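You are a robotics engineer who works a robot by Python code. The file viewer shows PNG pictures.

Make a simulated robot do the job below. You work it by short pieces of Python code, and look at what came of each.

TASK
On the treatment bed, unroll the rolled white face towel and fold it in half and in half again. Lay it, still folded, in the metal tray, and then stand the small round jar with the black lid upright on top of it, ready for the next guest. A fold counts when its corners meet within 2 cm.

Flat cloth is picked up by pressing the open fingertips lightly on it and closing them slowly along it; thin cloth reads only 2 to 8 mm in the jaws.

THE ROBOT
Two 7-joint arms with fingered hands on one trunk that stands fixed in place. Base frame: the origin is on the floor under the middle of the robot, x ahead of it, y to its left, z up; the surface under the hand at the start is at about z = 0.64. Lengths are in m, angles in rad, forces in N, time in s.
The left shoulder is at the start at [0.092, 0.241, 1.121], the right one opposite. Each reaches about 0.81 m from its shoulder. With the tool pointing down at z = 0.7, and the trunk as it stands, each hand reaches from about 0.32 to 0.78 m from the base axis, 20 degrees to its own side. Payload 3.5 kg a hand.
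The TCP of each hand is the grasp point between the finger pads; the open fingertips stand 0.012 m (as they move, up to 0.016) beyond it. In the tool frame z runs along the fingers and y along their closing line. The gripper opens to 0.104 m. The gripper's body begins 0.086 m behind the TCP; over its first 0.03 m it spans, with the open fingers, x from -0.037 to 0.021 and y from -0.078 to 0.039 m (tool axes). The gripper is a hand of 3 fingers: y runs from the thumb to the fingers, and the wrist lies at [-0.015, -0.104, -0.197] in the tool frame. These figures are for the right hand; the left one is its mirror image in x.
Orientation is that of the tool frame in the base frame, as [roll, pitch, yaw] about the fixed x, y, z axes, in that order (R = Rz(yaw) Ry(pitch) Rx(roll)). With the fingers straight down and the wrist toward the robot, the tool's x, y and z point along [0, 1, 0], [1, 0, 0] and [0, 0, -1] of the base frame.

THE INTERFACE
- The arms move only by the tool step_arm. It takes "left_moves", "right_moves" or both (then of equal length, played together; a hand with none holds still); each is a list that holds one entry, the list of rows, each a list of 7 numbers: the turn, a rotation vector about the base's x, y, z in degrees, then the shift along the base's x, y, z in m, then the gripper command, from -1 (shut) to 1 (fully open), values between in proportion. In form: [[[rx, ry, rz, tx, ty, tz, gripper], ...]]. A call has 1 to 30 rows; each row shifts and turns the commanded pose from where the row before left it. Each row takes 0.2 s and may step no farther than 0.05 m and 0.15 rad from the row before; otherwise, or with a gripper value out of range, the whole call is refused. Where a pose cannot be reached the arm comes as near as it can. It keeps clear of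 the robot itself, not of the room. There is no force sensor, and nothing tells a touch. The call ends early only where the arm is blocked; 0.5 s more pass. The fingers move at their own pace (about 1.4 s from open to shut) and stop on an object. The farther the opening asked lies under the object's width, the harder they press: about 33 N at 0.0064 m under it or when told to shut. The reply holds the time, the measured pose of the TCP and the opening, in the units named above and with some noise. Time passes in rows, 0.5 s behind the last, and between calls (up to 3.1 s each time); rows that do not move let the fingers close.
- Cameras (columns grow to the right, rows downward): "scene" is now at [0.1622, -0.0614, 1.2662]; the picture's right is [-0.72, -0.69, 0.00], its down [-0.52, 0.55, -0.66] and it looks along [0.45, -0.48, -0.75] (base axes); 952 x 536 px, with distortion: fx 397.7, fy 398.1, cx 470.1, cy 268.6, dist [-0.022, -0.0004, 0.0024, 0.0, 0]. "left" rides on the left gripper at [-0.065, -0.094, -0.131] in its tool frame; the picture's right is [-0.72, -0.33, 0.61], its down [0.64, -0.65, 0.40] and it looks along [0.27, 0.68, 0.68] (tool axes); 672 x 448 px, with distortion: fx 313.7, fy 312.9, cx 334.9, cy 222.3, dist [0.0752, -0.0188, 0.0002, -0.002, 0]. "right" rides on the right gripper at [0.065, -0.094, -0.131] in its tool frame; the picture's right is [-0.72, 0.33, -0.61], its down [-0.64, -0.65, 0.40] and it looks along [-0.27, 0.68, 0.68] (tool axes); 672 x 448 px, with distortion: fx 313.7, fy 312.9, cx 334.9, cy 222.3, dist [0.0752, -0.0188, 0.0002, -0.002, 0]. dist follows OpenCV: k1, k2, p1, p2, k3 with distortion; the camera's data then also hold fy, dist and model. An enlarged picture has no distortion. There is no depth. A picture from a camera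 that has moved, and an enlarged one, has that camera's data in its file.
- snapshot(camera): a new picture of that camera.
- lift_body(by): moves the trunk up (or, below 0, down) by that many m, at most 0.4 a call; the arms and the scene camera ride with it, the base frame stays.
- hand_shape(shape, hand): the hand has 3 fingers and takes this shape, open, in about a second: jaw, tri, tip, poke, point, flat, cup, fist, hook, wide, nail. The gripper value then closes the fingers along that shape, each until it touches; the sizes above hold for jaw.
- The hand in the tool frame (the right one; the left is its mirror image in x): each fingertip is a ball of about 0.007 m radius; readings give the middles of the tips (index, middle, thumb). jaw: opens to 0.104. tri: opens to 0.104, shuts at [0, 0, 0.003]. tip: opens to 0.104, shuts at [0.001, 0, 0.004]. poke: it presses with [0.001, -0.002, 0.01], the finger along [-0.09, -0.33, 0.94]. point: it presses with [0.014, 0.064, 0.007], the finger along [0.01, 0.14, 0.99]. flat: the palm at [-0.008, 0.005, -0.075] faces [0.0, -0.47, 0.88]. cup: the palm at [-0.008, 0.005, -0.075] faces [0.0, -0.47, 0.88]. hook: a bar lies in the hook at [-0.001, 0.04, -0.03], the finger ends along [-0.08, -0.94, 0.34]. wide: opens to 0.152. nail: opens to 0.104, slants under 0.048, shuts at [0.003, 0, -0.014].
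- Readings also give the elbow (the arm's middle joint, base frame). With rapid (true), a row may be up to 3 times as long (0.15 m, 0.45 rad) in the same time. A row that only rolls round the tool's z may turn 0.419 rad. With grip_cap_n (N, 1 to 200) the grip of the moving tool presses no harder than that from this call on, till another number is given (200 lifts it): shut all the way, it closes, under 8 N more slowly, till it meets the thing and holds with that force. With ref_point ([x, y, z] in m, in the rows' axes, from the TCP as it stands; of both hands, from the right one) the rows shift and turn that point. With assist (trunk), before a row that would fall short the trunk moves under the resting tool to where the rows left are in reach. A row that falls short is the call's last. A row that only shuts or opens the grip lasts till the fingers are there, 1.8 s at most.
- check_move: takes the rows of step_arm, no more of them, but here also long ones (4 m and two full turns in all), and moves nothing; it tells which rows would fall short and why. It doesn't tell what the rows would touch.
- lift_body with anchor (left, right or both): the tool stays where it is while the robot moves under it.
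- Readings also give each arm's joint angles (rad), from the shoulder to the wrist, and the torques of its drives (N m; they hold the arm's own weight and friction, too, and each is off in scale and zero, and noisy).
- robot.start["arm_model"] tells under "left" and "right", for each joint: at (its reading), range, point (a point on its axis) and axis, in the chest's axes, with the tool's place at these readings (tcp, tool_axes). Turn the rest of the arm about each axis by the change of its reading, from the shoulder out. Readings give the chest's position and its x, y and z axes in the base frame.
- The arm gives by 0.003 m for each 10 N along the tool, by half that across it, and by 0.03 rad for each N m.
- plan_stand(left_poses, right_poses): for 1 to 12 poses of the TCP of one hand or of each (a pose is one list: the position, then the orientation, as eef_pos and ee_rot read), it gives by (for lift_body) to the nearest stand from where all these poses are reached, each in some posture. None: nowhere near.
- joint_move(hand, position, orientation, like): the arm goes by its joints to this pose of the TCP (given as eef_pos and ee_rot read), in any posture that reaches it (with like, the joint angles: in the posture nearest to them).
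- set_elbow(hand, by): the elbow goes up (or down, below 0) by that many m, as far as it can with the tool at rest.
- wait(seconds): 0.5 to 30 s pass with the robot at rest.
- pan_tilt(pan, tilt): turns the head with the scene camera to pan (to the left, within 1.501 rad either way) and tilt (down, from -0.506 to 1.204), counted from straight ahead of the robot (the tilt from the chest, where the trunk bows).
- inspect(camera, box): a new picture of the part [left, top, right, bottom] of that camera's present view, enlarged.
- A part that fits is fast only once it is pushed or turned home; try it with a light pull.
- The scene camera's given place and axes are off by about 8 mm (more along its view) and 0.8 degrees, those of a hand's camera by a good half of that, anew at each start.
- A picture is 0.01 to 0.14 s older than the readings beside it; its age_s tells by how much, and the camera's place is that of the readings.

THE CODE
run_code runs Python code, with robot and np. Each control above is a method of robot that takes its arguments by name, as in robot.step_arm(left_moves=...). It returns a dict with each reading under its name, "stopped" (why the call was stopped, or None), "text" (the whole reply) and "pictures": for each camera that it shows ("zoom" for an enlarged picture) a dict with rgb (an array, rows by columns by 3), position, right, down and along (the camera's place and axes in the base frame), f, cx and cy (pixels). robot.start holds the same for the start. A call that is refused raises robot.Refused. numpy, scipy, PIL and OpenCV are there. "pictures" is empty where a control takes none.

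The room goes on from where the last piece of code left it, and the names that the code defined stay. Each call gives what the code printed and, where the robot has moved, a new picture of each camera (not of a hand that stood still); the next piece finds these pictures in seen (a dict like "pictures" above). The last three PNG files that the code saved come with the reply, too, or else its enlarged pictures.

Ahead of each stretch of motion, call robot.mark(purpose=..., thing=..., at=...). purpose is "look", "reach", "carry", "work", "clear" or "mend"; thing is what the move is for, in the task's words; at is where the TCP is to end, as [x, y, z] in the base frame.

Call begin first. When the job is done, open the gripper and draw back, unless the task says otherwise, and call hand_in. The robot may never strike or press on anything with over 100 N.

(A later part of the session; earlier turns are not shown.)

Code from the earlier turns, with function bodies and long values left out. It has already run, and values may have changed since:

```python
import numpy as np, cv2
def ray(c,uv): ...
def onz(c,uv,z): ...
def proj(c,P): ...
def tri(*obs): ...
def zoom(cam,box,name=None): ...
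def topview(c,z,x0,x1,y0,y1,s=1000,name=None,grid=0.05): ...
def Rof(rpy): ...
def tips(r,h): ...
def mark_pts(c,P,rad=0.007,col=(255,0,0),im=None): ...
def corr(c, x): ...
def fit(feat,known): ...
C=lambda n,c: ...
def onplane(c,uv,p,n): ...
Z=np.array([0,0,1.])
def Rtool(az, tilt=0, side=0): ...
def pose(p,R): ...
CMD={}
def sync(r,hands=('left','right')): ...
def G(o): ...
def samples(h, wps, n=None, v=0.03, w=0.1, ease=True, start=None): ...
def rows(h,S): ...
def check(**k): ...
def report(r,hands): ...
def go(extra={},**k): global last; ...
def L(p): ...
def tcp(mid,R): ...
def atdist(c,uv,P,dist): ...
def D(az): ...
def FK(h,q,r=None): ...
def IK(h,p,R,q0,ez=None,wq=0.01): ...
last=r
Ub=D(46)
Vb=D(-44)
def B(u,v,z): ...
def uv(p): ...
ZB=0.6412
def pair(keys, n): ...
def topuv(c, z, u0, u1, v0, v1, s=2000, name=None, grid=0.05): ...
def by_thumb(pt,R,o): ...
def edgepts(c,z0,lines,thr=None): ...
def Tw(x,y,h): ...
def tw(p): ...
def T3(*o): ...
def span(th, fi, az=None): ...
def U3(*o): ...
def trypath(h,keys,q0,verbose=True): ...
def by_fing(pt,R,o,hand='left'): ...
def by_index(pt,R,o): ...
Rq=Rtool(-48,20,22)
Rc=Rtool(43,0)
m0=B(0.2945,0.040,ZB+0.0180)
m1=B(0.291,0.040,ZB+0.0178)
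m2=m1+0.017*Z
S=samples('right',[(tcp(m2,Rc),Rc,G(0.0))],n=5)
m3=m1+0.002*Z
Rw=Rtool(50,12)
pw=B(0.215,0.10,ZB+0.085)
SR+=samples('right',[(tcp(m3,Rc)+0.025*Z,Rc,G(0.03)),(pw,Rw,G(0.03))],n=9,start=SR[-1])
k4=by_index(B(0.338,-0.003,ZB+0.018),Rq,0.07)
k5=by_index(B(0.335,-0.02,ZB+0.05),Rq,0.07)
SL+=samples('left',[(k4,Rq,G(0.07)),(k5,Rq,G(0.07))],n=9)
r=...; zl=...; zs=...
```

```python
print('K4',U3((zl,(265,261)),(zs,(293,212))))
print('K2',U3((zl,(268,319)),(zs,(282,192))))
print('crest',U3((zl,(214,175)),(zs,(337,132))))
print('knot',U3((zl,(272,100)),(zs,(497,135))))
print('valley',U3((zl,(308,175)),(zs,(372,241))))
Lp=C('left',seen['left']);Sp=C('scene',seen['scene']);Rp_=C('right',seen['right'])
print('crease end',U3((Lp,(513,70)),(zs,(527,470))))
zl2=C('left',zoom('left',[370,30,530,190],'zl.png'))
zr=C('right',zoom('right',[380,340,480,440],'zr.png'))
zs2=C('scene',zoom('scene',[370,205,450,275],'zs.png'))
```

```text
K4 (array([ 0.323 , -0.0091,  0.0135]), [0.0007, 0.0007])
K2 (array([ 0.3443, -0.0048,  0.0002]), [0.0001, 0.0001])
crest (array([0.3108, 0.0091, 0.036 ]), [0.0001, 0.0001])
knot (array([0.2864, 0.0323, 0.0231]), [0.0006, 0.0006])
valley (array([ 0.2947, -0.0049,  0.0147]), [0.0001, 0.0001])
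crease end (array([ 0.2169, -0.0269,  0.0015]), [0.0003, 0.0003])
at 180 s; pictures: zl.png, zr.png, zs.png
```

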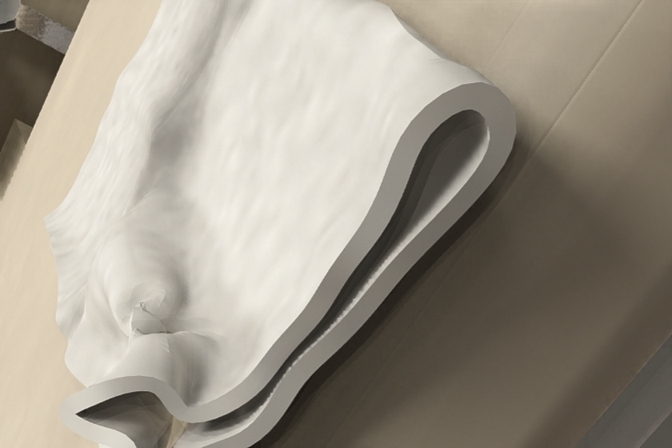

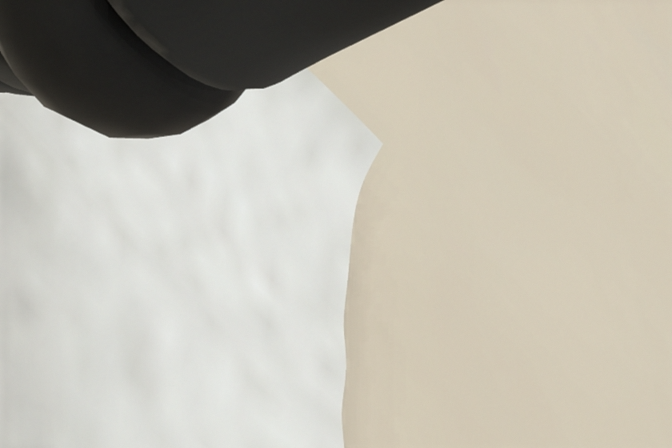

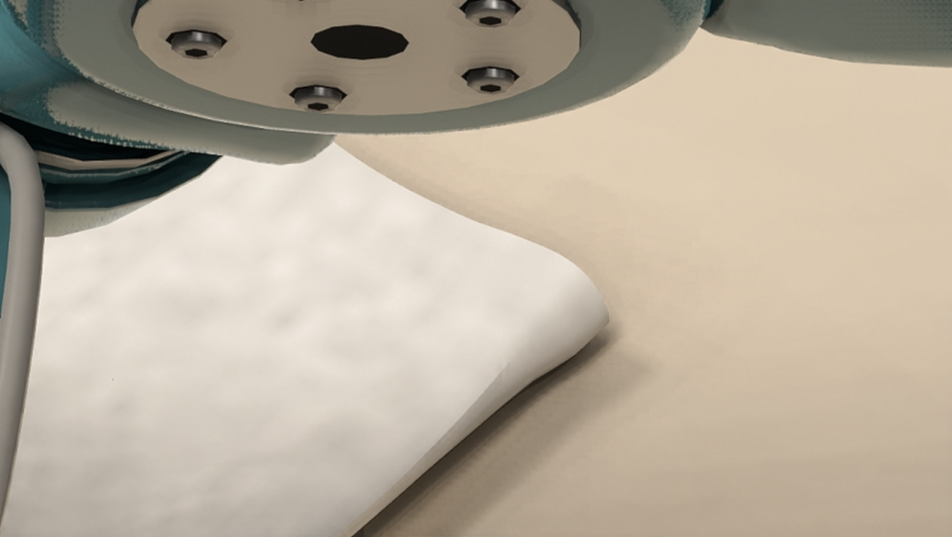

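```python
import linecache
ks=[k for k in linecache.cache.keys() if not k.startswith('/')]
print(len(ks),ks[:5],ks[-3:])
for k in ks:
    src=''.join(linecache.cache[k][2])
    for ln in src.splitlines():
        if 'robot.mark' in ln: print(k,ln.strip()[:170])
```

```text
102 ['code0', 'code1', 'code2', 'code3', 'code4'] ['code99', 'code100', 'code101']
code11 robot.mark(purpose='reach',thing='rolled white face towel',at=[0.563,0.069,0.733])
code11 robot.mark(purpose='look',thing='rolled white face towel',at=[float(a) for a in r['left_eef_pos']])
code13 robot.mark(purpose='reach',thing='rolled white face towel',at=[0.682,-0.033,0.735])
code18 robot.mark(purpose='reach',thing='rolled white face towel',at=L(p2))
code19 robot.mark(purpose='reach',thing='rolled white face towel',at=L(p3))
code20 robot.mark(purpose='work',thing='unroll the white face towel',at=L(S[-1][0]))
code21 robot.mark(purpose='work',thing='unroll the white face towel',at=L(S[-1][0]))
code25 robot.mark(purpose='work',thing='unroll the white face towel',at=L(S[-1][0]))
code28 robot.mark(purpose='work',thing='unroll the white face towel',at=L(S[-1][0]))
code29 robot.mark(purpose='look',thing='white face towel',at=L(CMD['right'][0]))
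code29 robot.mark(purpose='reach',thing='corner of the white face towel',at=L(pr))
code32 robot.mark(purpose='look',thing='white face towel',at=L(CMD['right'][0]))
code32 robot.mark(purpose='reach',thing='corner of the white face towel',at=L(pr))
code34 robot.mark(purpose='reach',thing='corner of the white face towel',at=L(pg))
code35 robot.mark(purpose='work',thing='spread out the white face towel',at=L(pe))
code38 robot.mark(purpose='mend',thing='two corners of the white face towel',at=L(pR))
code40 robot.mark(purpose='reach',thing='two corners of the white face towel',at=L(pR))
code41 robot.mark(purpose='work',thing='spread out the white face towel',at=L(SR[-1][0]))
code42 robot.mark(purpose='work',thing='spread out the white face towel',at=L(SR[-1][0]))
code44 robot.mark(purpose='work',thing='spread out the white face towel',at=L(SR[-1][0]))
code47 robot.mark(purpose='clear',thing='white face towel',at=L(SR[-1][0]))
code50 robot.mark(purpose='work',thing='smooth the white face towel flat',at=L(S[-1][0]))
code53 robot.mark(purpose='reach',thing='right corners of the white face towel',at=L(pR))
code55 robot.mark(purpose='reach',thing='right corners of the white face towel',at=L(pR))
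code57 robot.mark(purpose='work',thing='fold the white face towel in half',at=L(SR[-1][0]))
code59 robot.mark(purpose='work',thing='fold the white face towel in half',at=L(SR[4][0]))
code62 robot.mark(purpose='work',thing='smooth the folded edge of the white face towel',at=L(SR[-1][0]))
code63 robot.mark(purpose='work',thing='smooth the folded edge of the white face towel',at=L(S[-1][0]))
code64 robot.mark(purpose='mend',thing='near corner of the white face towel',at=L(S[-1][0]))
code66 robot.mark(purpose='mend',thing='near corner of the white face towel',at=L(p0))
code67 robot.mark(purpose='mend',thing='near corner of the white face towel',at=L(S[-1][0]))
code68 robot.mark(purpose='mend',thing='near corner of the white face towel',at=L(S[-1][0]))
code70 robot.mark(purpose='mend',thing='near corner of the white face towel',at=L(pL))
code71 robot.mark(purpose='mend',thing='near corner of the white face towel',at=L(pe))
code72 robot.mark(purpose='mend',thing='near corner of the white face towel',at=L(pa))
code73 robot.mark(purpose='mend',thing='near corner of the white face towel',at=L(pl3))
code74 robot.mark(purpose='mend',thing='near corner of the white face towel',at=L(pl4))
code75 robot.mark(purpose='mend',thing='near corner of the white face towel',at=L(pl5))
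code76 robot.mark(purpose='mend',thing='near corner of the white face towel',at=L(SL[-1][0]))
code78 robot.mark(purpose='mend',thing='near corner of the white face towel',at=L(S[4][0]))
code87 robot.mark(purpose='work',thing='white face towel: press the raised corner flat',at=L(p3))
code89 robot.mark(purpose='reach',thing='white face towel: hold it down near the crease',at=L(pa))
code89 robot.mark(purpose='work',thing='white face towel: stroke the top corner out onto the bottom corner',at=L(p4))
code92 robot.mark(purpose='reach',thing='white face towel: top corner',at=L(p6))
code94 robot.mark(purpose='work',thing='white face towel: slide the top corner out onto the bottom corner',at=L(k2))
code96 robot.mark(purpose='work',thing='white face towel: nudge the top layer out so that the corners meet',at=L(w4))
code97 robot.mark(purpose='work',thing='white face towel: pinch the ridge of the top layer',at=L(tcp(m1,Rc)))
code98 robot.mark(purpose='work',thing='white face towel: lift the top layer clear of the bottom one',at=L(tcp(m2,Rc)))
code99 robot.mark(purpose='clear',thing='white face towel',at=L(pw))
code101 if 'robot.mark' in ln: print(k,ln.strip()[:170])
at 180 s; pictures: none, as the robot has not moved
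```

```python
Rc=Rtool(43,4)
m0=B(0.2855,0.042,ZB+0.0183)
SR=samples('right',[(tcp(m0,Rc)+0.03*Z,Rc,G(0.03)),(tcp(m0,Rc),Rc,G(0.03))],n=10)
SR+=samples('right',[(tcp(m0,Rc),Rc,G(0.0))],n=7,start=SR[-1],ease=False);SR+=[SR[-1]]*2
m1=m0+0.038*Z-0.004*Ub
SR+=samples('right',[(tcp(m1,Rc),Rc,G(0.0))],n=8,start=SR[-1])
Ri=Rtool(-50,48,8)
pi0=by_fing(B(0.258,-0.045,ZB+0.022),Ri,0.07)
SL=samples('left',[(by_fing(B(0.30,-0.05,ZB+0.042),Rtool(-49,32,15),0.07),Rtool(-49,32,15),G(0.07)),(pi0,Ri,G(0.07))],n=19)
SL+=[SL[-1]]*(len(SR)-len(SL))
print('thumb',uv(pi0+Ri@np.array([0,-0.042,0.003])),'cam',uv(pi0+Ri@np.array([-0.065,-0.094,-0.131])))
trypath('left',[(s[0],s[1]) for s in SL[:19:4]+[SL[-1]]],last['left_joint angles'])
r=check(right=SR,left=SL)
```

```text
thumb [ 0.2613 -0.1017 -0.0393] cam [ 0.1919 -0.2364  0.0048]
    [ 1.99  1.47 -1.88  2.22  0.56 -0.35  0.49] err 0.0000 0.0 elbow [0.23 0.54 0.91] wrist [0.444 0.372 0.824]
    [ 1.93  1.56 -1.91  2.25  0.24 -0.19  0.78] err 0.0000 0.0 elbow [0.21 0.54 0.9 ] wrist [0.417 0.388 0.802]
    [ 1.93  1.6  -2.05  2.23 -1.37 -0.14  2.36] err 0.0001 0.1 elbow [0.19 0.54 0.9 ] wrist [0.396 0.401 0.771]
    [ 1.86  1.56 -2.13  2.18 -1.89 -0.37  2.85] err 0.0000 0.0 elbow [0.2  0.54 0.9 ] wrist [0.384 0.405 0.733]
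    [ 1.78  1.46 -2.18  2.1  -1.95 -0.6   2.9 ] err 0.0000 0.0 elbow [0.23 0.54 0.89] wrist [0.38  0.401 0.696]
    [ 1.76  1.44 -2.19  2.08 -1.96 -0.64  2.91] err 0.0000 0.0 elbow [0.23 0.54 0.88] wrist [0.381 0.399 0.69 ]
every row is in reach
left fingertips at the last pose, as now bent (base frame): [[0.544, 0.214, 0.662], [0.556, 0.226, 0.664], [0.511, 0.263, 0.601]]
right fingertips at the last pose, as now bent (base frame): [[0.643, 0.196, 0.698], [0.654, 0.183, 0.698], [0.615, 0.161, 0.696]]
at 180 s; pictures: scene
```

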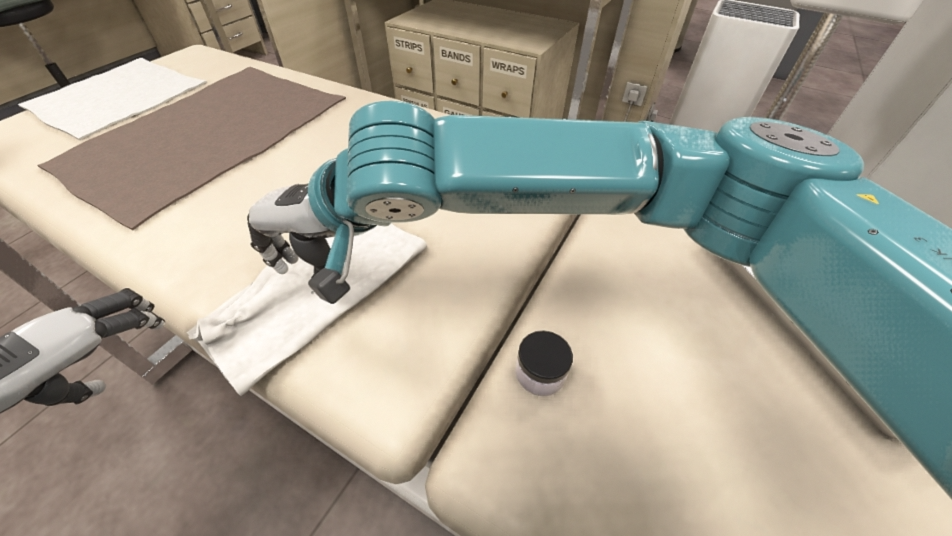

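```python
for side,tilt in[(25,45),(32,45),(40,45)]:
    Ri=Rtool(-50,tilt,side)
    pi0=by_index(B(0.252,-0.045,ZB+0.022),Ri,0.07)
    SL=samples('left',[(pi0,Ri,G(0.07))],n=19)
    print(side,tilt,'cam',uv(pi0+Ri@np.array([-0.065,-0.094,-0.131])))
    trypath('left',[(s[0],s[1]) for s in SL[:19:3]],last['left_joint angles'])
```

```text
25 45 cam [ 0.159  -0.2203 -0.004 ]
    [ 1.99  1.47 -1.88  2.22  0.54 -0.35  0.51] err 0.0000 0.0 elbow [0.24 0.54 0.91] wrist [0.444 0.371 0.823]
    [ 1.88  1.5  -1.84  2.25  0.22 -0.31  0.79] err 0.0000 0.0 elbow [0.23 0.54 0.9 ] wrist [0.429 0.371 0.807]
    [ 1.74  1.52 -1.81  2.28 -0.36 -0.31  1.3 ] err 0.0000 0.0 elbow [0.22 0.54 0.9 ] wrist [0.408 0.369 0.783]
    [ 1.64  1.52 -1.83  2.3  -0.85 -0.39  1.73] err 0.0000 0.0 elbow [0.22 0.54 0.89] wrist [0.388 0.366 0.759]
    [ 1.56  1.5  -1.87  2.3  -1.17 -0.52  1.97] err 0.0000 0.0 elbow [0.22 0.54 0.89] wrist [0.369 0.363 0.733]
    [ 1.49  1.47 -1.92  2.28 -1.37 -0.67  2.1 ] err 0.0000 0.0 elbow [0.22 0.54 0.88] wrist [0.351 0.358 0.708]
    [ 1.46  1.45 -1.94  2.27 -1.44 -0.74  2.14] err 0.0000 0.0 elbow [0.23 0.54 0.87] wrist [0.344 0.356 0.696]
32 45 cam [ 0.1469 -0.2114 -0.0141]
    [ 1.99  1.47 -1.88  2.22  0.54 -0.36  0.51] err 0.0000 0.0 elbow [0.24 0.54 0.91] wrist [0.444 0.371 0.823]
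    [ 1.87  1.49 -1.84  2.26  0.16 -0.34  0.83] err 0.0000 0.0 elbow [0.23 0.54 0.9 ] wrist [0.427 0.368 0.806]
    [ 1.73  1.51 -1.82  2.31 -0.4  -0.38  1.31] err 0.0000 0.0 elbow [0.22 0.54 0.9 ] wrist [0.403 0.362 0.781]
    [ 1.63  1.5  -1.85  2.33 -0.81 -0.5   1.63] err 0.0000 0.0 elbow [0.22 0.54 0.89] wrist [0.38  0.355 0.755]
    [ 1.54  1.48 -1.9   2.33 -1.09 -0.65  1.81] err 0.0000 0.0 elbow [0.22 0.54 0.88] wrist [0.359 0.348 0.729]
    [ 1.46  1.43 -1.95  2.32 -1.27 -0.82  1.9 ] err 0.0000 0.0 elbow [0.23 0.54 0.87] wrist [0.339 0.34  0.702]
    [ 1.42  1.4  -1.97  2.3  -1.34 -0.9   1.92] err 0.0000 0.0 elbow [0.24 0.53 0.86] wrist [0.33  0.336 0.689]
40 45 cam [ 0.1352 -0.2    -0.0267]
    [ 1.98  1.47 -1.88  2.22  0.53 -0.36  0.52] err 0.0000 0.0 elbow [0.24 0.54 0.91] wrist [0.444 0.371 0.823]
    [ 1.86  1.49 -1.83  2.28  0.1  -0.37  0.88] err 0.0000 0.0 elbow [0.23 0.54 0.9 ] wrist [0.424 0.364 0.805]
    [ 1.72  1.5  -1.83  2.33 -0.44 -0.46  1.31] err 0.0000 0.0 elbow [0.22 0.54 0.89] wrist [0.397 0.354 0.778]
    [ 1.62  1.48 -1.88  2.36 -0.8  -0.62  1.55] err 0.0000 0.0 elbow [0.23 0.54 0.89] wrist [0.371 0.343 0.751]
    [ 1.51  1.43 -1.93  2.37 -1.04 -0.81  1.67] err 0.0000 0.0 elbow [0.23 0.54 0.87] wrist [0.348 0.331 0.722]
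    [ 1.42  1.36 -1.97  2.34 -1.22 -1.01  1.72] err 0.0000 0.0 elbow [0.24 0.53 0.86] wrist [0.327 0.318 0.693]
    [ 1.37  1.32 -1.99  2.32 -1.28 -1.09  1.73] err 0.0000 0.0 elbow [0.25 0.53 0.85] wrist [0.318 0.312 0.679]
at 180 s; pictures: none, as the robot has not moved
```

```python
PT=np.array([-0.014,0.063,0.0])   # middle of the stretched left index tip
def by_point(pt,R): return np.array(pt)-R@PT
for az,tilt,side in[(-60,50,20),(-66,50,25),(-60,45,25)]:
    Ri=Rtool(az,tilt,side)
    fd=Ri@np.array([-0.01,0.14,0.99]);print(az,tilt,side,'finger heading',np.degrees(np.arctan2(fd[1],fd[0])),'dip',np.degrees(np.arcsin(-fd[2])))
    pi0=by_point(B(0.245,-0.045,ZB+0.03),Ri);pi1=by_point(B(0.238,0.0,ZB+0.008),Ri)
    Rm=Rtool(-50,33,30)
    SL=samples('left',[(CMD['left'][0]*0.5+pi0*0.5,Rm,G(0.07)),(pi0,Ri,G(0.07))],n=19)
    print('cam',uv(pi1+Ri@np.array([-0.065,-0.094,-0.131])),'others',[np.round(uv(pi1+Ri@np.array(a)),3) for a in[(0,0,-0.005),(0.011,0.04,-0.02),(0,-0.052,-0.04)]])
    trypath('left',[(s[0],s[1]) for s in SL[:19:3]]+[(pi1,Ri)],last['left_joint angles'])
```

```text
-60 50 20 finger heading -37.764433803251954 dip 29.533659810052466
cam [ 0.199  -0.2004 -0.0444] others [array([ 0.262, -0.043, -0.034]), array([ 0.264, -0.03 ,  0.008]), array([ 0.267, -0.102, -0.053])]
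    [ 1.98  1.47 -1.87  2.22  0.52 -0.35  0.52] err 0.0000 0.0 elbow [0.23 0.54 0.9 ] wrist [0.443 0.371 0.822]
    [ 1.81  1.5  -1.83  2.27 -0.09 -0.34  1.03] err 0.0000 0.0 elbow [0.22 0.54 0.9 ] wrist [0.418 0.367 0.794]
    [ 1.65  1.5  -1.86  2.3  -0.8  -0.48  1.59] err 0.0000 0.0 elbow [0.22 0.54 0.89] wrist [0.386 0.36  0.754]
    [ 1.58  1.5  -1.89  2.24 -1.27 -0.49  2.04] err 0.0000 0.0 elbow [0.22 0.54 0.89] wrist [0.376 0.374 0.728]
    [ 1.56  1.49 -1.94  2.15 -1.7  -0.56  2.46] err 0.0000 0.0 elbow [0.22 0.54 0.88] wrist [0.374 0.391 0.703]
    [ 1.55  1.45 -1.99  2.05 -1.98 -0.68  2.76] err 0.0000 0.0 elbow [0.23 0.54 0.88] wrist [0.377 0.407 0.679]
    [ 1.55  1.43 -2.01  2.   -2.06 -0.75  2.86] err 0.0000 0.0 elbow [0.23 0.54 0.87] wrist [0.379 0.413 0.668]
    [ 1.5   1.26 -1.97  1.93 -1.91 -0.74  2.73] err 0.0000 0.0 elbow [0.27 0.52 0.85] wrist [0.407 0.377 0.646]
-66 50 25 finger heading -38.3272016385031 dip 28.17772465645392
cam [ 0.2095 -0.2006 -0.0498] others [array([ 0.266, -0.041, -0.034]), array([ 0.265, -0.029,  0.009]), array([ 0.274, -0.1  , -0.053])]
    [ 1.98  1.47 -1.87  2.22  0.52 -0.35  0.52] err 0.0000 0.0 elbow [0.23 0.54 0.9 ] wrist [0.443 0.371 0.822]
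    [ 1.8   1.5  -1.82  2.27 -0.1  -0.34  1.04] err 0.0000 0.0 elbow [0.22 0.54 0.9 ] wrist [0.418 0.367 0.794]
    [ 1.64  1.5  -1.85  2.3  -0.82 -0.48  1.61] err 0.0000 0.0 elbow [0.22 0.54 0.89] wrist [0.387 0.361 0.753]
    [ 1.58  1.5  -1.89  2.23 -1.33 -0.49  2.08] err 0.0000 0.0 elbow [0.22 0.54 0.89] wrist [0.379 0.377 0.726]
    [ 1.57  1.48 -1.95  2.13 -1.77 -0.56  2.51] err 0.0000 0.0 elbow [0.22 0.54 0.88] wrist [0.379 0.396 0.701]
    [ 1.56  1.44 -2.    2.01 -2.05 -0.7   2.79] err 0.0000 0.0 elbow [0.23 0.54 0.88] wrist [0.383 0.412 0.676]
    [ 1.56  1.41 -2.02  1.96 -2.14 -0.78  2.89] err 0.0000 0.0 elbow [0.24 0.53 0.87] wrist [0.387 0.419 0.666]
    [ 1.51  1.25 -1.98  1.88 -2.   -0.76  2.76] err 0.0000 0.0 elbow [0.28 0.52 0.85] wrist [0.415 0.383 0.644]
-60 45 25 finger heading -30.93347137695318 dip 32.577589620162456
cam [ 0.1899 -0.2008 -0.0343] others [array([ 0.262, -0.047, -0.029]), array([ 0.262, -0.031,  0.012]), array([ 0.265, -0.108, -0.043])]
    [ 1.98  1.47 -1.88  2.22  0.53 -0.35  0.52] err 0.0000 0.0 elbow [0.23 0.54 0.91] wrist [0.444 0.371 0.823]
    [ 1.84  1.5  -1.83  2.27  0.04 -0.34  0.92] err 0.0000 0.0 elbow [0.22 0.54 0.9 ] wrist [0.422 0.368 0.801]
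    [ 1.7   1.52 -1.85  2.3  -0.62 -0.42  1.46] err 0.0000 0.0 elbow [0.22 0.54 0.89] wrist [0.394 0.364 0.769]
    [ 1.62  1.52 -1.89  2.29 -1.06 -0.49  1.82] err 0.0000 0.0 elbow [0.21 0.54 0.89] wrist [0.376 0.368 0.741]
    [ 1.58  1.52 -1.92  2.22 -1.47 -0.51  2.21] err 0.0000 0.0 elbow [0.21 0.54 0.89] wrist [0.37  0.383 0.719]
    [ 1.56  1.5  -1.97  2.15 -1.79 -0.59  2.52] err 0.0000 0.0 elbow [0.22 0.54 0.88] wrist [0.367 0.396 0.698]
    [ 1.55  1.48 -1.99  2.11 -1.9  -0.64  2.63] err 0.0000 0.0 elbow [0.22 0.54 0.88] wrist [0.367 0.402 0.688]
    [ 1.51  1.31 -1.95  2.04 -1.72 -0.65  2.46] err 0.0000 0.0 elbow [0.26 0.53 0.85] wrist [0.394 0.365 0.666]
at 180 s; pictures: none, as the robot has not moved
```

```python
Ri=Rtool(-60,47,20)
fd=Ri@np.array([-0.01,0.14,0.99])
pi0=by_point(B(0.238,-0.052,ZB+0.026),Ri)
robot.mark(purpose='mend',thing='white face towel: shift the crease so that the near corners meet',at=L(pi0))
r=robot.hand_shape(shape='point',hand='left');last=r
print(r['left_fingertips'],r['left_opening'])
CMD['left']=(CMD['left'][0],CMD['left'][1],1.0)
Rm=Rtool(-50,33,29)
SL=samples('left',[(CMD['left'][0]*0.5+pi0*0.5-0.012*Vb,Rm,1.0),(pi0,Ri,1.0)],n=20)
Rc=Rtool(43,4)
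m0=B(0.2855,0.042,ZB+0.0183)
SR=samples('right',[(tcp(m0,Rc)+0.03*Z,Rc,G(0.03)),(tcp(m0,Rc),Rc,G(0.03))],n=10)
SR+=samples('right',[(tcp(m0,Rc),Rc,G(0.0))],n=7,start=SR[-1],ease=False);SR+=[SR[-1]]*2
m1=m0+0.022*Z-0.002*Ub
SR+=samples('right',[(tcp(m1,Rc),Rc,G(0.0))],n=5,start=SR[-1])
SL+=[SL[-1]]*(len(SR)-len(SL))
r=check(right=SR,left=SL)
if 'every row' in r['text']:
    r=go(right=SR,left=SL,extra=dict(grip_cap_n=5))
    print([uv(t) for t in tips(r,'left')],[uv(t) for t in tips(r,'right')],r['left_fingertips'])
    zs=C('scene',zoom('scene',[150,280,300,420],'zs.png'))
```

```text
[[-0.014, 0.0662, -0.0019], [0.0106, -0.0073, -0.052], [-0.0173, 0.0414, -0.0228]] 0.0001
every row is in reach
left fingertips at the last pose, as now bent (base frame): [[0.531, 0.21, 0.67], [0.491, 0.292, 0.654], [0.506, 0.23, 0.665]]
right fingertips at the last pose, as now bent (base frame): [[0.644, 0.197, 0.682], [0.656, 0.184, 0.682], [0.616, 0.162, 0.68]]
right pos [0.6325 0.1784 0.6851] err mm [0.5 0.8 0.1] rot err [ 0.2 -0.  -0.1] open 0.0 
   q [1.874, -0.101, -1.517, 1.272, 0.935, -1.023, 0.749] tau [14.85, -2.25, 6.32, 1.11, -0.27, 0.4, 0.08] elbow [0.4712, -0.1791, 0.8744]
left pos [0.519  0.2582 0.6236] err mm [-2.1  1.1 -0.8] rot err [ 0.2  0.3 -0.3] open 0.0001 
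   q [1.52, 1.475, -1.979, 2.044, -2.087, -0.677, 2.855] tau [4.59, 4.99, 5.23, 1.9, 0.18, -0.86, -0.24] elbow [0.2197, 0.5376, 0.8815]
t 186.9 stopped None chest [0.16, 0.0, 0.9275] []
[array([ 0.2379, -0.0538,  0.0249]), array([ 0.2654, -0.1437,  0.0162]), array([ 0.2358, -0.0948,  0.0185])] [array([0.2897, 0.0362, 0.0391]), array([0.289 , 0.0524, 0.0387]), array([0.2713, 0.0422, 0.0387])] [[-0.0133, 0.063, 0.0004], [0.0092, -0.0078, -0.0579], [-0.0178, 0.0317, -0.0266]]
at 187 s; pictures: scene, right, left, zs.png
```

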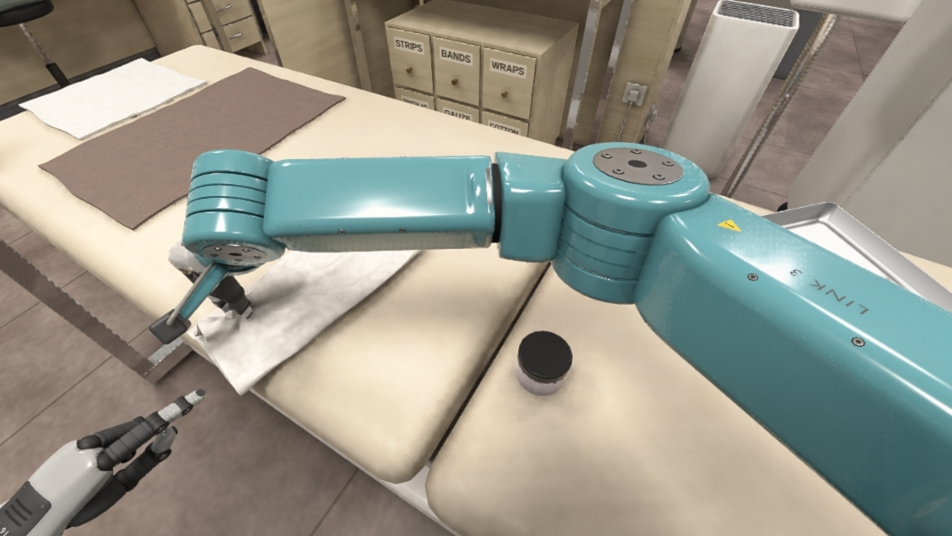

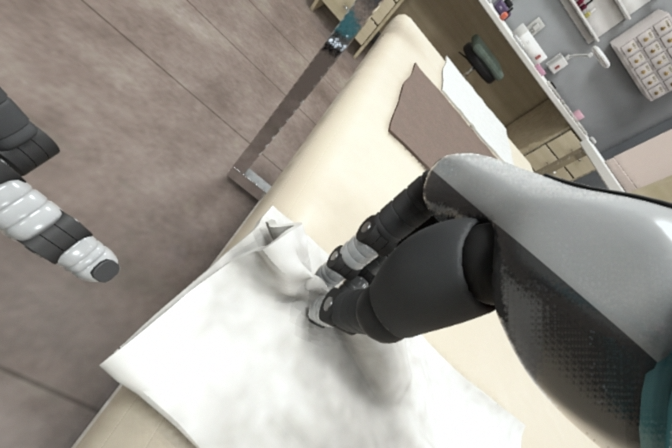

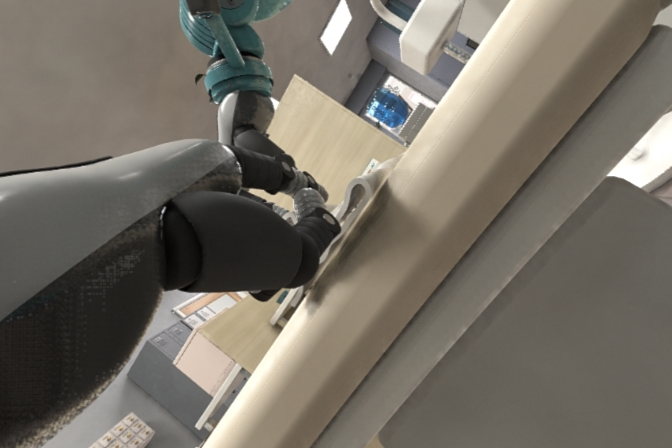

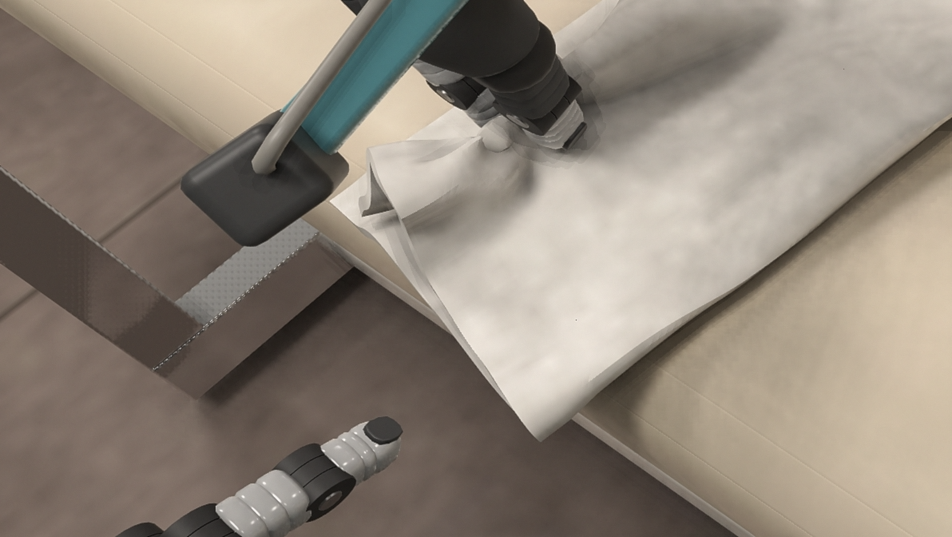

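```python
zl=C('left',zoom('left',[290,150,410,250],'zl.png'))
zr=C('right',zoom('right',[240,200,400,350],'zr.png'))
r=robot.wait(seconds=0.5) if False else None
print(last['right_fingertips'])
```

```text
[[0.0059, 0.0048, 0.0052], [-0.0103, 0.005, 0.0056], [-0.0011, -0.0132, 0.0043]]
at 187 s; pictures: zl.png, zr.png
```

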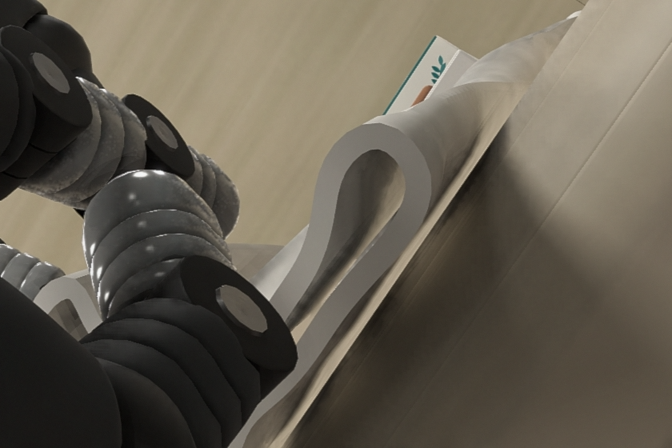

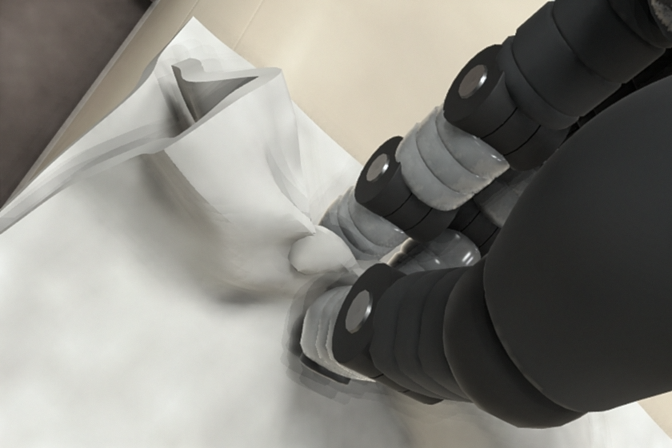

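```python
P,er=tri((zl,(390,125)),(zs,(540,439)));print(uv(P),er)
# near edge plane: through the apex, along the edge as seen from the scene camera
e2=onz(zs,(450,328),ZB+0.012);print(uv(e2))
ed=e2-P;ed[2]=0;ed/=np.linalg.norm(ed);nn=np.cross(ed,Z)
def onpl(c,px):
    o,d=ray(c,px);return uv(o+d*((P-o)@nn)/(d@nn))
for nm,px in[('inner apex',(380,152)),('centre',(372,188)),('inner top',(343,190)),('inner bottom',(401,205)),('outer bottom',(425,222)),('outer top',(318,180)),('neck',(315,305)),('neck bottom',(335,335))]:
    print(nm,onpl(zl,px))
for px in[(540,439),(600,398),(700,318),(850,200)]: print(uv(onz(zs,px,ZB+0.012)))
```

```text
[ 0.2148 -0.0278  0.0085] [0.0022, 0.0022]
[ 0.2616 -0.0173  0.012 ]
inner apex [ 0.2211 -0.0264  0.0089]
centre [ 0.2269 -0.0251  0.0068]
inner top [ 0.23   -0.0244  0.0107]
inner bottom [ 0.2264 -0.0252  0.0012]
outer bottom [ 0.2265 -0.0252 -0.0037]
outer top [ 0.231  -0.0242  0.0152]
neck [ 0.2496 -0.02    0.0042]
neck bottom [ 0.252  -0.0195 -0.0016]
[ 0.2095 -0.0279  0.012 ]
[ 0.2044 -0.0109  0.012 ]
[0.1985 0.0217 0.012 ]
[0.1882 0.075  0.012 ]
at 187 s; pictures: none, as the robot has not moved
```

```python
m2=m1+0.032*Z-0.014*Ub
Rc2=Rtool(43,16)
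SR=samples('right',[(tcp(m2,Rc2),Rc2,G(0.0))],n=7)
robot.mark(purpose='mend',thing='white face towel: open the layers at the near end',at=L(tcp(m2,Rc2)))
r=go(right=SR)
print([uv(t) for t in tips(r,'right')])
zl=C('left',zoom('left',[260,130,420,280],'zl.png'))
zs=C('scene',zoom('scene',[150,280,300,420],'zs.png'))
```

```text
right pos [0.621  0.1666 0.7163] err mm [-0.7 -0.4 -0.6] rot err [ 0.3  0.1 -0. ] open 0.0 
   q [1.862, 0.049, -1.513, 1.58, 0.677, -0.995, 0.979] tau [13.72, -1.01, 6.89, 1.28, -0.54, 0.54, 0.08] elbow [0.4785, -0.2279, 0.8665]
t 188.8 stopped None chest [0.1602, 0.0, 0.9272] []
[array([0.2741, 0.0361, 0.0715]), array([0.2735, 0.0523, 0.0711]), array([0.2577, 0.0414, 0.0683])]
at 189 s; pictures: scene, right, zl.png, zs.png
```

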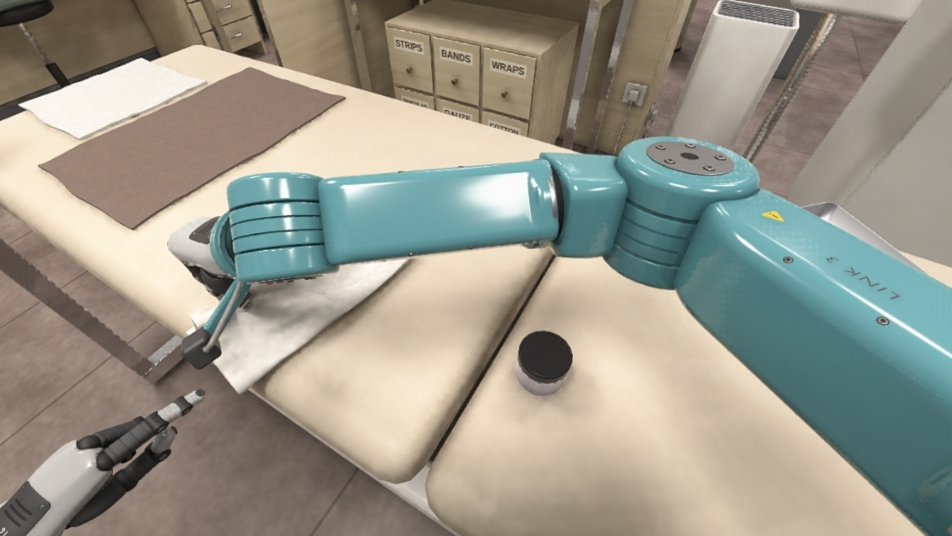

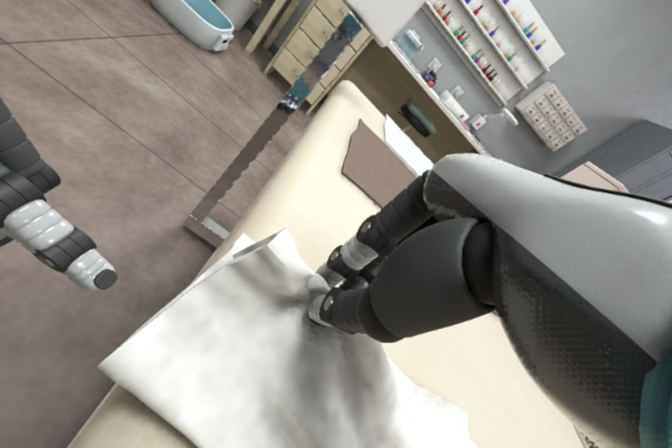

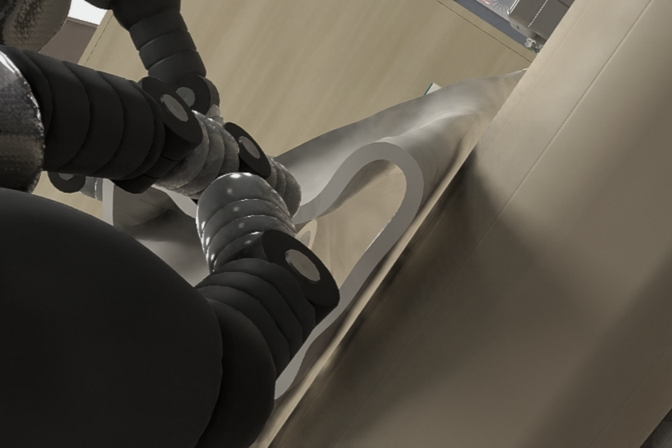

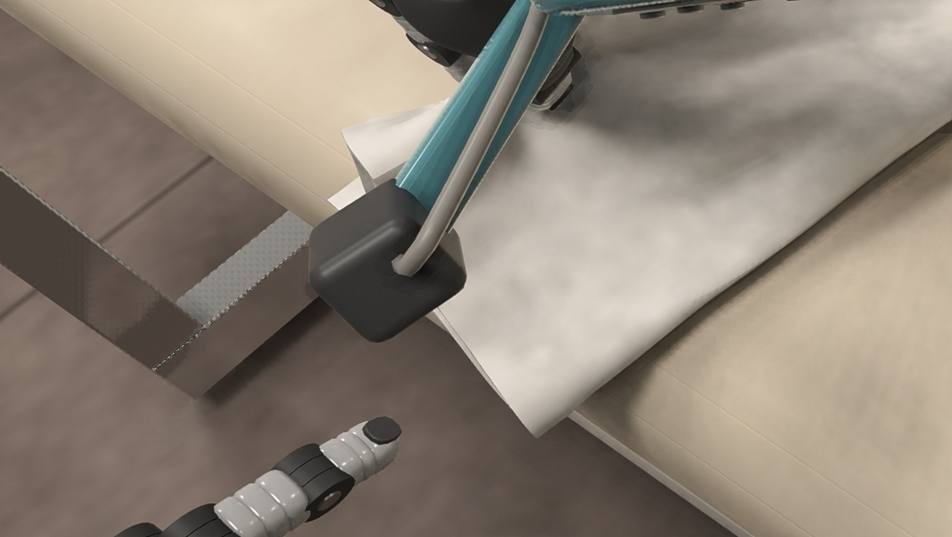

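```python
P,er=tri((zl,(403,150)),(zs,(536,437)));print(uv(P),er)
e2=onz(zs,(440,320),ZB+0.015);print(uv(e2))
ed=e2-P;ed[2]=0;ed/=np.linalg.norm(ed);nn=np.cross(ed,Z)
for nm,px in[('inner apex',(393,162)),('top a',(360,167)),('top b',(325,210)),('top c',(300,224)),('bottom a',(402,205)),('bottom b',(370,250)),('bottom c',(340,290))]:
    print(nm,onpl(zl,px))
for px in[(536,437),(600,388),(700,310),(850,195)]: print(uv(onz(zs,px,ZB+0.008)))
```

```text
[ 0.2165 -0.0277  0.0074] [0.0018, 0.0018]
[ 0.2637 -0.0172  0.015 ]
inner apex [ 0.2218 -0.0265  0.009 ]
top a [ 0.2276 -0.0252  0.0154]
top b [ 0.2421 -0.022   0.0173]
top c [ 0.2492 -0.0204  0.021 ]
bottom a [ 0.2295 -0.0248  0.0014]
bottom b [ 0.244  -0.0216  0.0019]
bottom c [ 0.2578 -0.0185  0.0028]
[ 0.2139 -0.0276  0.008 ]
[ 0.2098 -0.0081  0.008 ]
[0.2033 0.0246 0.008 ]
[0.1922 0.0779 0.008 ]
at 189 s; pictures: none, as the robot has not moved
```

```python
Rj=Rtool(-63,53,22)
fd=Rj@np.array([-0.01,0.14,0.99]);print(np.degrees(np.arctan2(fd[1],fd[0])),np.degrees(np.arcsin(-fd[2])))
w=[(0.2485,-0.034,0.0135),(0.248,-0.018,0.013),(0.243,-0.002,0.0155),(0.2335,0.003,0.0145),(0.2325,0.003,0.0085)]
SL=samples('left',[(by_point(B(a,b,ZB+c),Rj),Rj,1.0) for a,b,c in w],n=18,v=0.008)
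trypath('left',[(s[0],s[1]) for s in SL[::4]],last['left_joint angles'])
r=check(left=SL)
if 'every row' in r['text']:
    robot.mark(purpose='mend',thing='white face towel: pin the bottom layer inside the crease',at=L(SL[-1][0]))
    r=go(left=SL)
    print([uv(t) for t in tips(r,'left')])
    zl=C('left',zoom('left',[260,130,420,280],'zl.png'))
    zs=C('scene',zoom('scene',[150,280,300,420],'zs.png'))
    zr=C('right',zoom('right',[50,200,350,448],'zr.png'))
```

```text
-39.21268087110184 26.286420735691895
    [ 1.52  1.46 -1.98  2.04 -2.07 -0.69  2.84] err 0.0000 0.0 elbow [0.22 0.54 0.88] wrist [0.371 0.413 0.676]
    [ 1.49  1.37 -1.99  1.92 -2.09 -0.8   2.87] err 0.0000 0.0 elbow [0.25 0.53 0.86] wrist [0.385 0.414 0.651]
    [ 1.47  1.29 -1.97  1.85 -2.07 -0.85  2.87] err 0.0000 0.0 elbow [0.26 0.52 0.85] wrist [0.402 0.406 0.637]
    [ 1.48  1.24 -1.95  1.86 -2.01 -0.81  2.83] err 0.0000 0.0 elbow [0.28 0.52 0.84] wrist [0.414 0.387 0.639]
    [ 1.45  1.22 -1.94  1.87 -1.97 -0.81  2.77] err 0.0000 0.0 elbow [0.28 0.51 0.84] wrist [0.411 0.375 0.634]
every row is in reach
left fingertips at the last pose, as now bent (base frame): [[0.568, 0.17, 0.649], [0.526, 0.252, 0.631], [0.538, 0.197, 0.638]]
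left pos [0.5595 0.2119 0.6022] err mm [-1.6  0.3 -0.3] rot err [ 0.3 -0.   0. ] open 0.0001 
   q [1.496, 1.215, -2.002, 1.871, -1.958, -0.829, 2.756] tau [6.58, 4.67, 4.91, 1.95, 0.02, -0.58, -0.23] elbow [0.286, 0.5133, 0.8416]
t 192.9 stopped None chest [0.1602, 0.0, 0.927] []
[array([0.2307, 0.0018, 0.009 ]), array([ 0.2614, -0.0858, -0.0107]), array([ 0.2309, -0.038 , -0.0029])]
at 193 s; pictures: scene, left, zl.png, zs.png, zr.png
```

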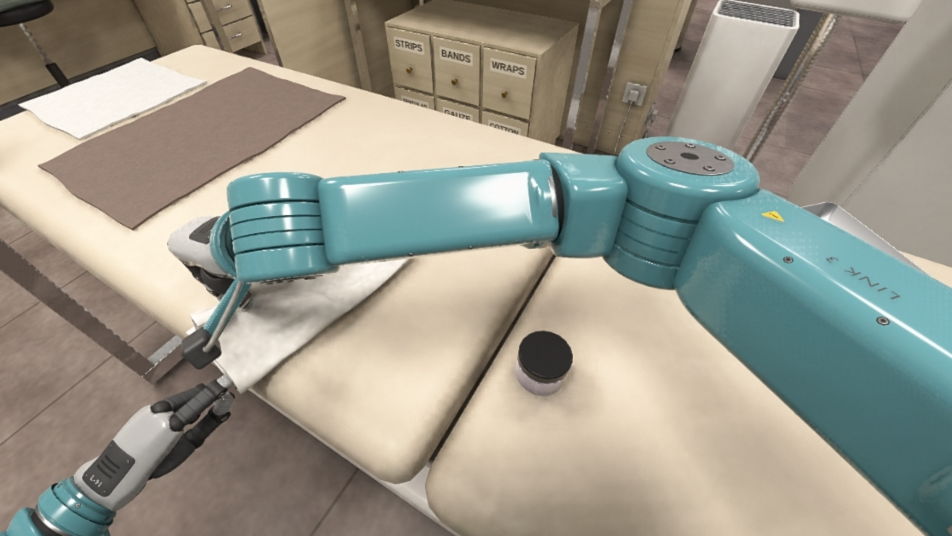

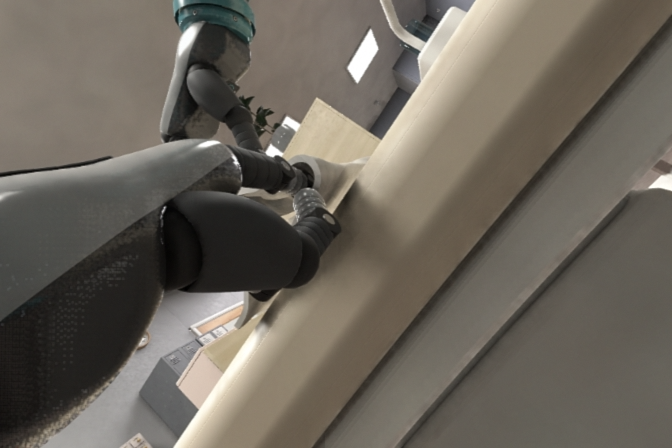

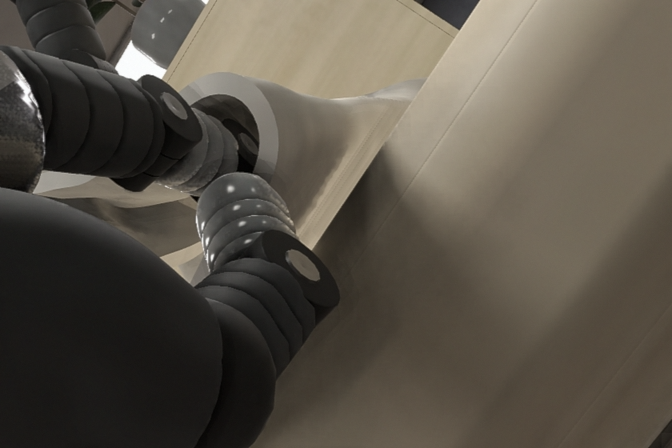

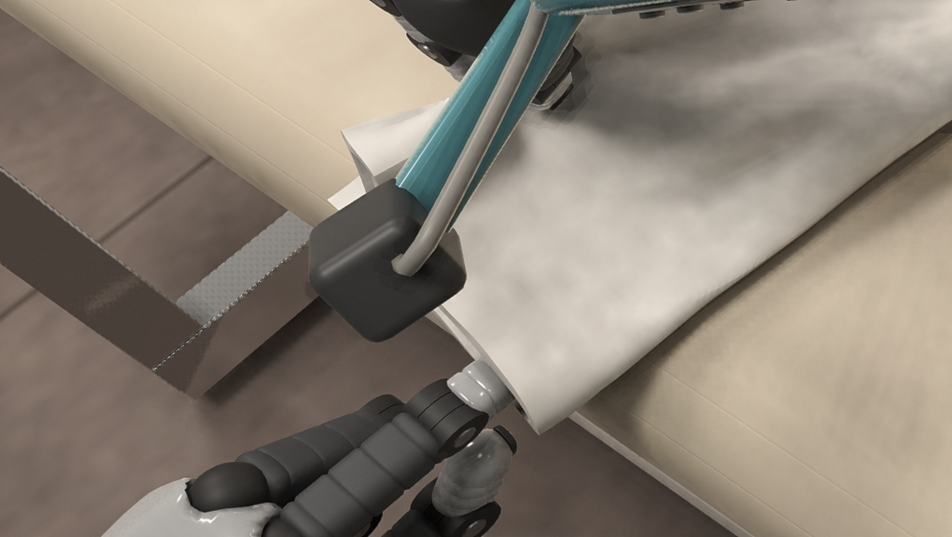

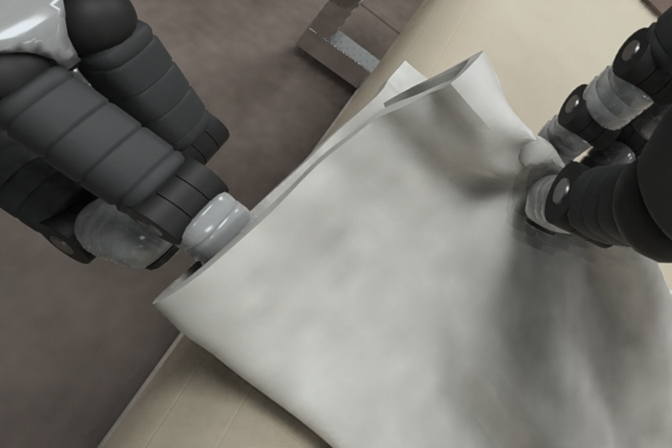

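```python
Rc3=Rtool(43,5)
m3=B(0.3035,0.047,ZB+0.027)
SR=samples('right',[(tcp(B(0.292,0.045,ZB+0.053),Rtool(43,10)),Rtool(43,10),G(0.0)),(tcp(m3,Rc3),Rc3,G(0.0))],n=10)
SL=samples('left',[(by_point(B(0.2325,0.003,ZB+0.0075),Rj),Rj,1.0)],n=1)*10
r=check(left=SL,right=SR)
if 'every row' in r['text']:
    robot.mark(purpose='mend',thing='white face towel: lay the top layer farther out',at=L(SR[-1][0]))
    r=go(left=SL,right=SR)
    print([uv(t) for t in tips(r,'left')],[uv(t) for t in tips(r,'right')])
    zl=C('left',zoom('left',[200,130,420,360],'zl.png'))
    zs=C('scene',zoom('scene',[150,280,300,420],'zs.png'))
    zr=C('right',zoom('right',[50,170,400,448],'zr.png'))
```

```text
every row is in reach
left fingertips at the last pose, as now bent (base frame): [[0.567, 0.168, 0.649], [0.526, 0.252, 0.63], [0.538, 0.197, 0.637]]
right fingertips at the last pose, as now bent (base frame): [[0.649, 0.196, 0.667], [0.661, 0.184, 0.667], [0.642, 0.179, 0.667]]
left pos [0.5595 0.2116 0.6021] err mm [-1.6  0.   0.6] rot err [ 0.1 -0.  -0.2] open 0.0001 
   q [1.494, 1.213, -2.0, 1.869, -1.958, -0.831, 2.756] tau [5.67, 4.55, 4.2, 1.17, 0.12, -0.22, -0.31] elbow [0.2843, 0.5147, 0.8432]
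right pos [0.6499 0.1875 0.6713] err mm [ 0.5 -1.  -0.4] rot err [ 0.1  0.  -0.1] open 0.0 
   q [1.852, -0.155, -1.522, 1.138, 0.942, -0.953, 0.682] tau [15.01, -2.46, 6.04, 0.84, -0.18, 0.43, -0.01] elbow [0.468, -0.1656, 0.8658]
t 195.3 stopped None chest [0.1601, -0.0001, 0.9271] []
[array([0.2316, 0.0022, 0.0084]), array([ 0.2614, -0.0856, -0.0109]), array([ 0.2308, -0.038 , -0.003 ])] [array([0.3084, 0.0424, 0.0254]), array([0.3067, 0.0591, 0.0258]), array([0.2902, 0.0486, 0.0236])]
at 195 s; pictures: scene, right, zl.png, zs.png, zr.png
```

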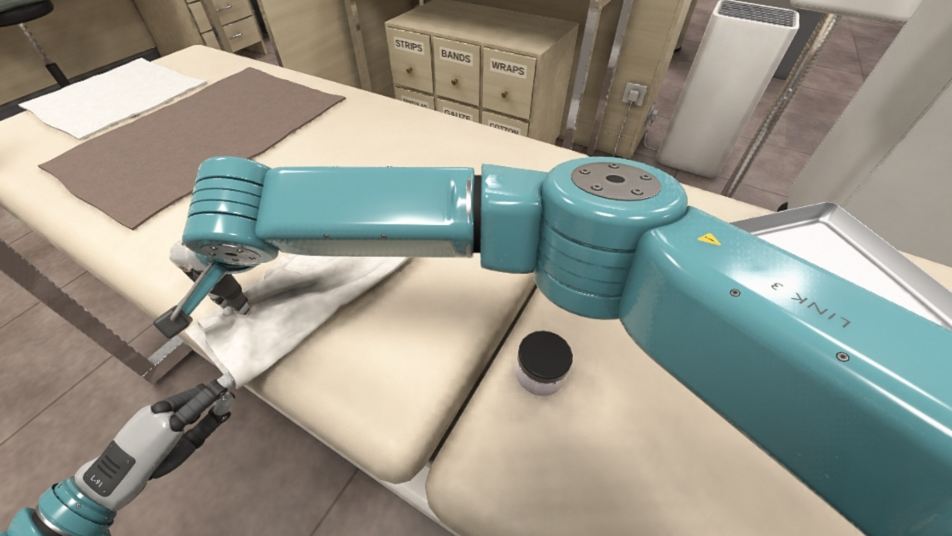

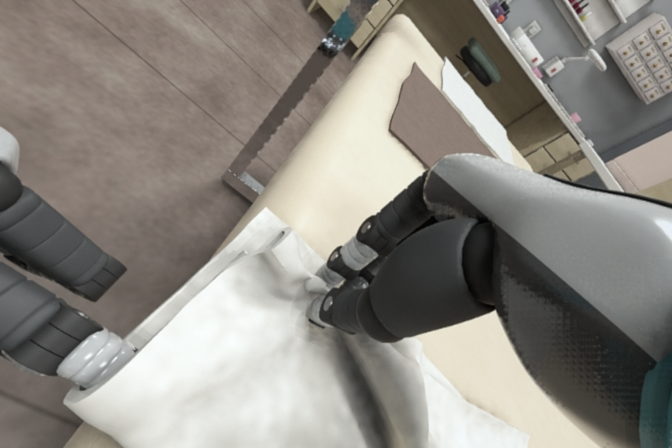

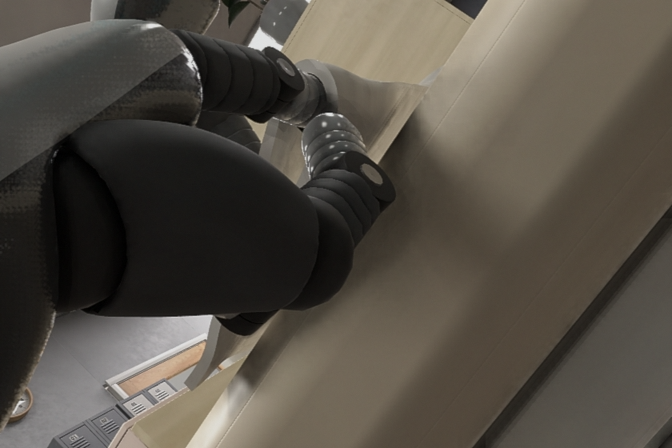

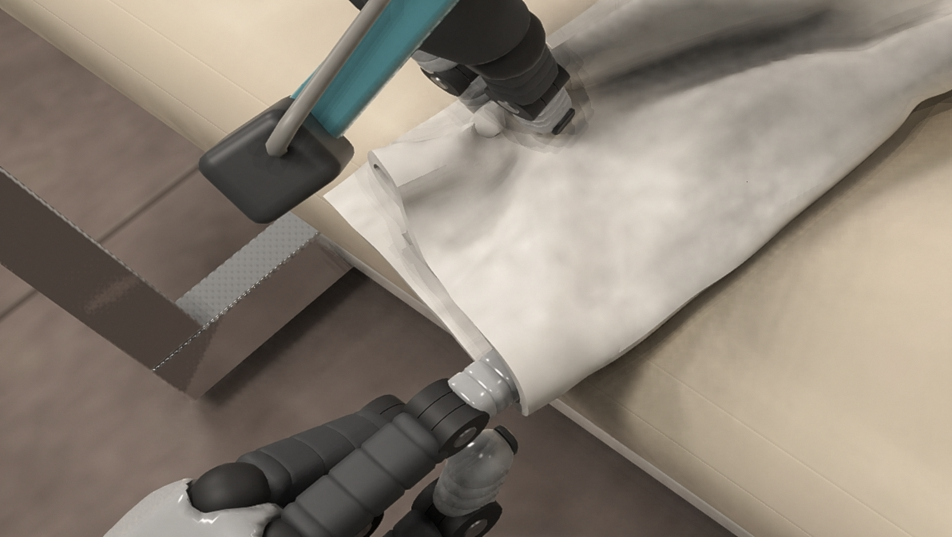

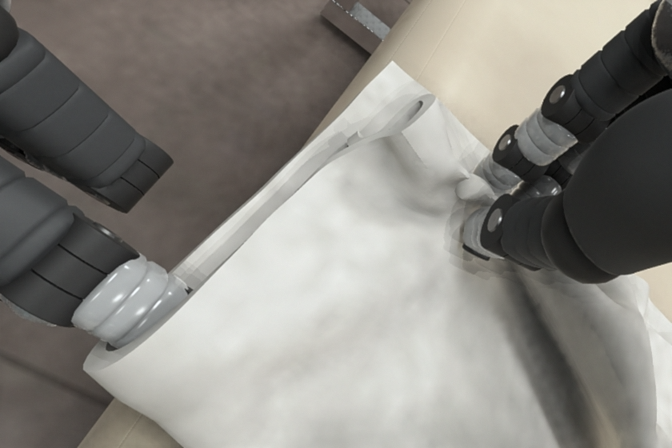

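```python
zr=C('right',zoom('right',[250,250,560,448],'zr.png'))
zs=C('scene',zoom('scene',[200,230,440,400],'zs.png'))
zr2=C('right',zoom('right',[215,195,345,305],'zr2.png'))
Rq_=C('right',seen['right'])
print(uv(onz(Rq_,(529,434),ZB+0.01)),uv(onz(Rq_,(266,208),ZB+0.003)))
```

```text
[0.3216 0.2793 0.01  ] [ 0.3447 -0.004   0.003 ]
at 195 s; pictures: zr.png, zs.png, zr2.png
```

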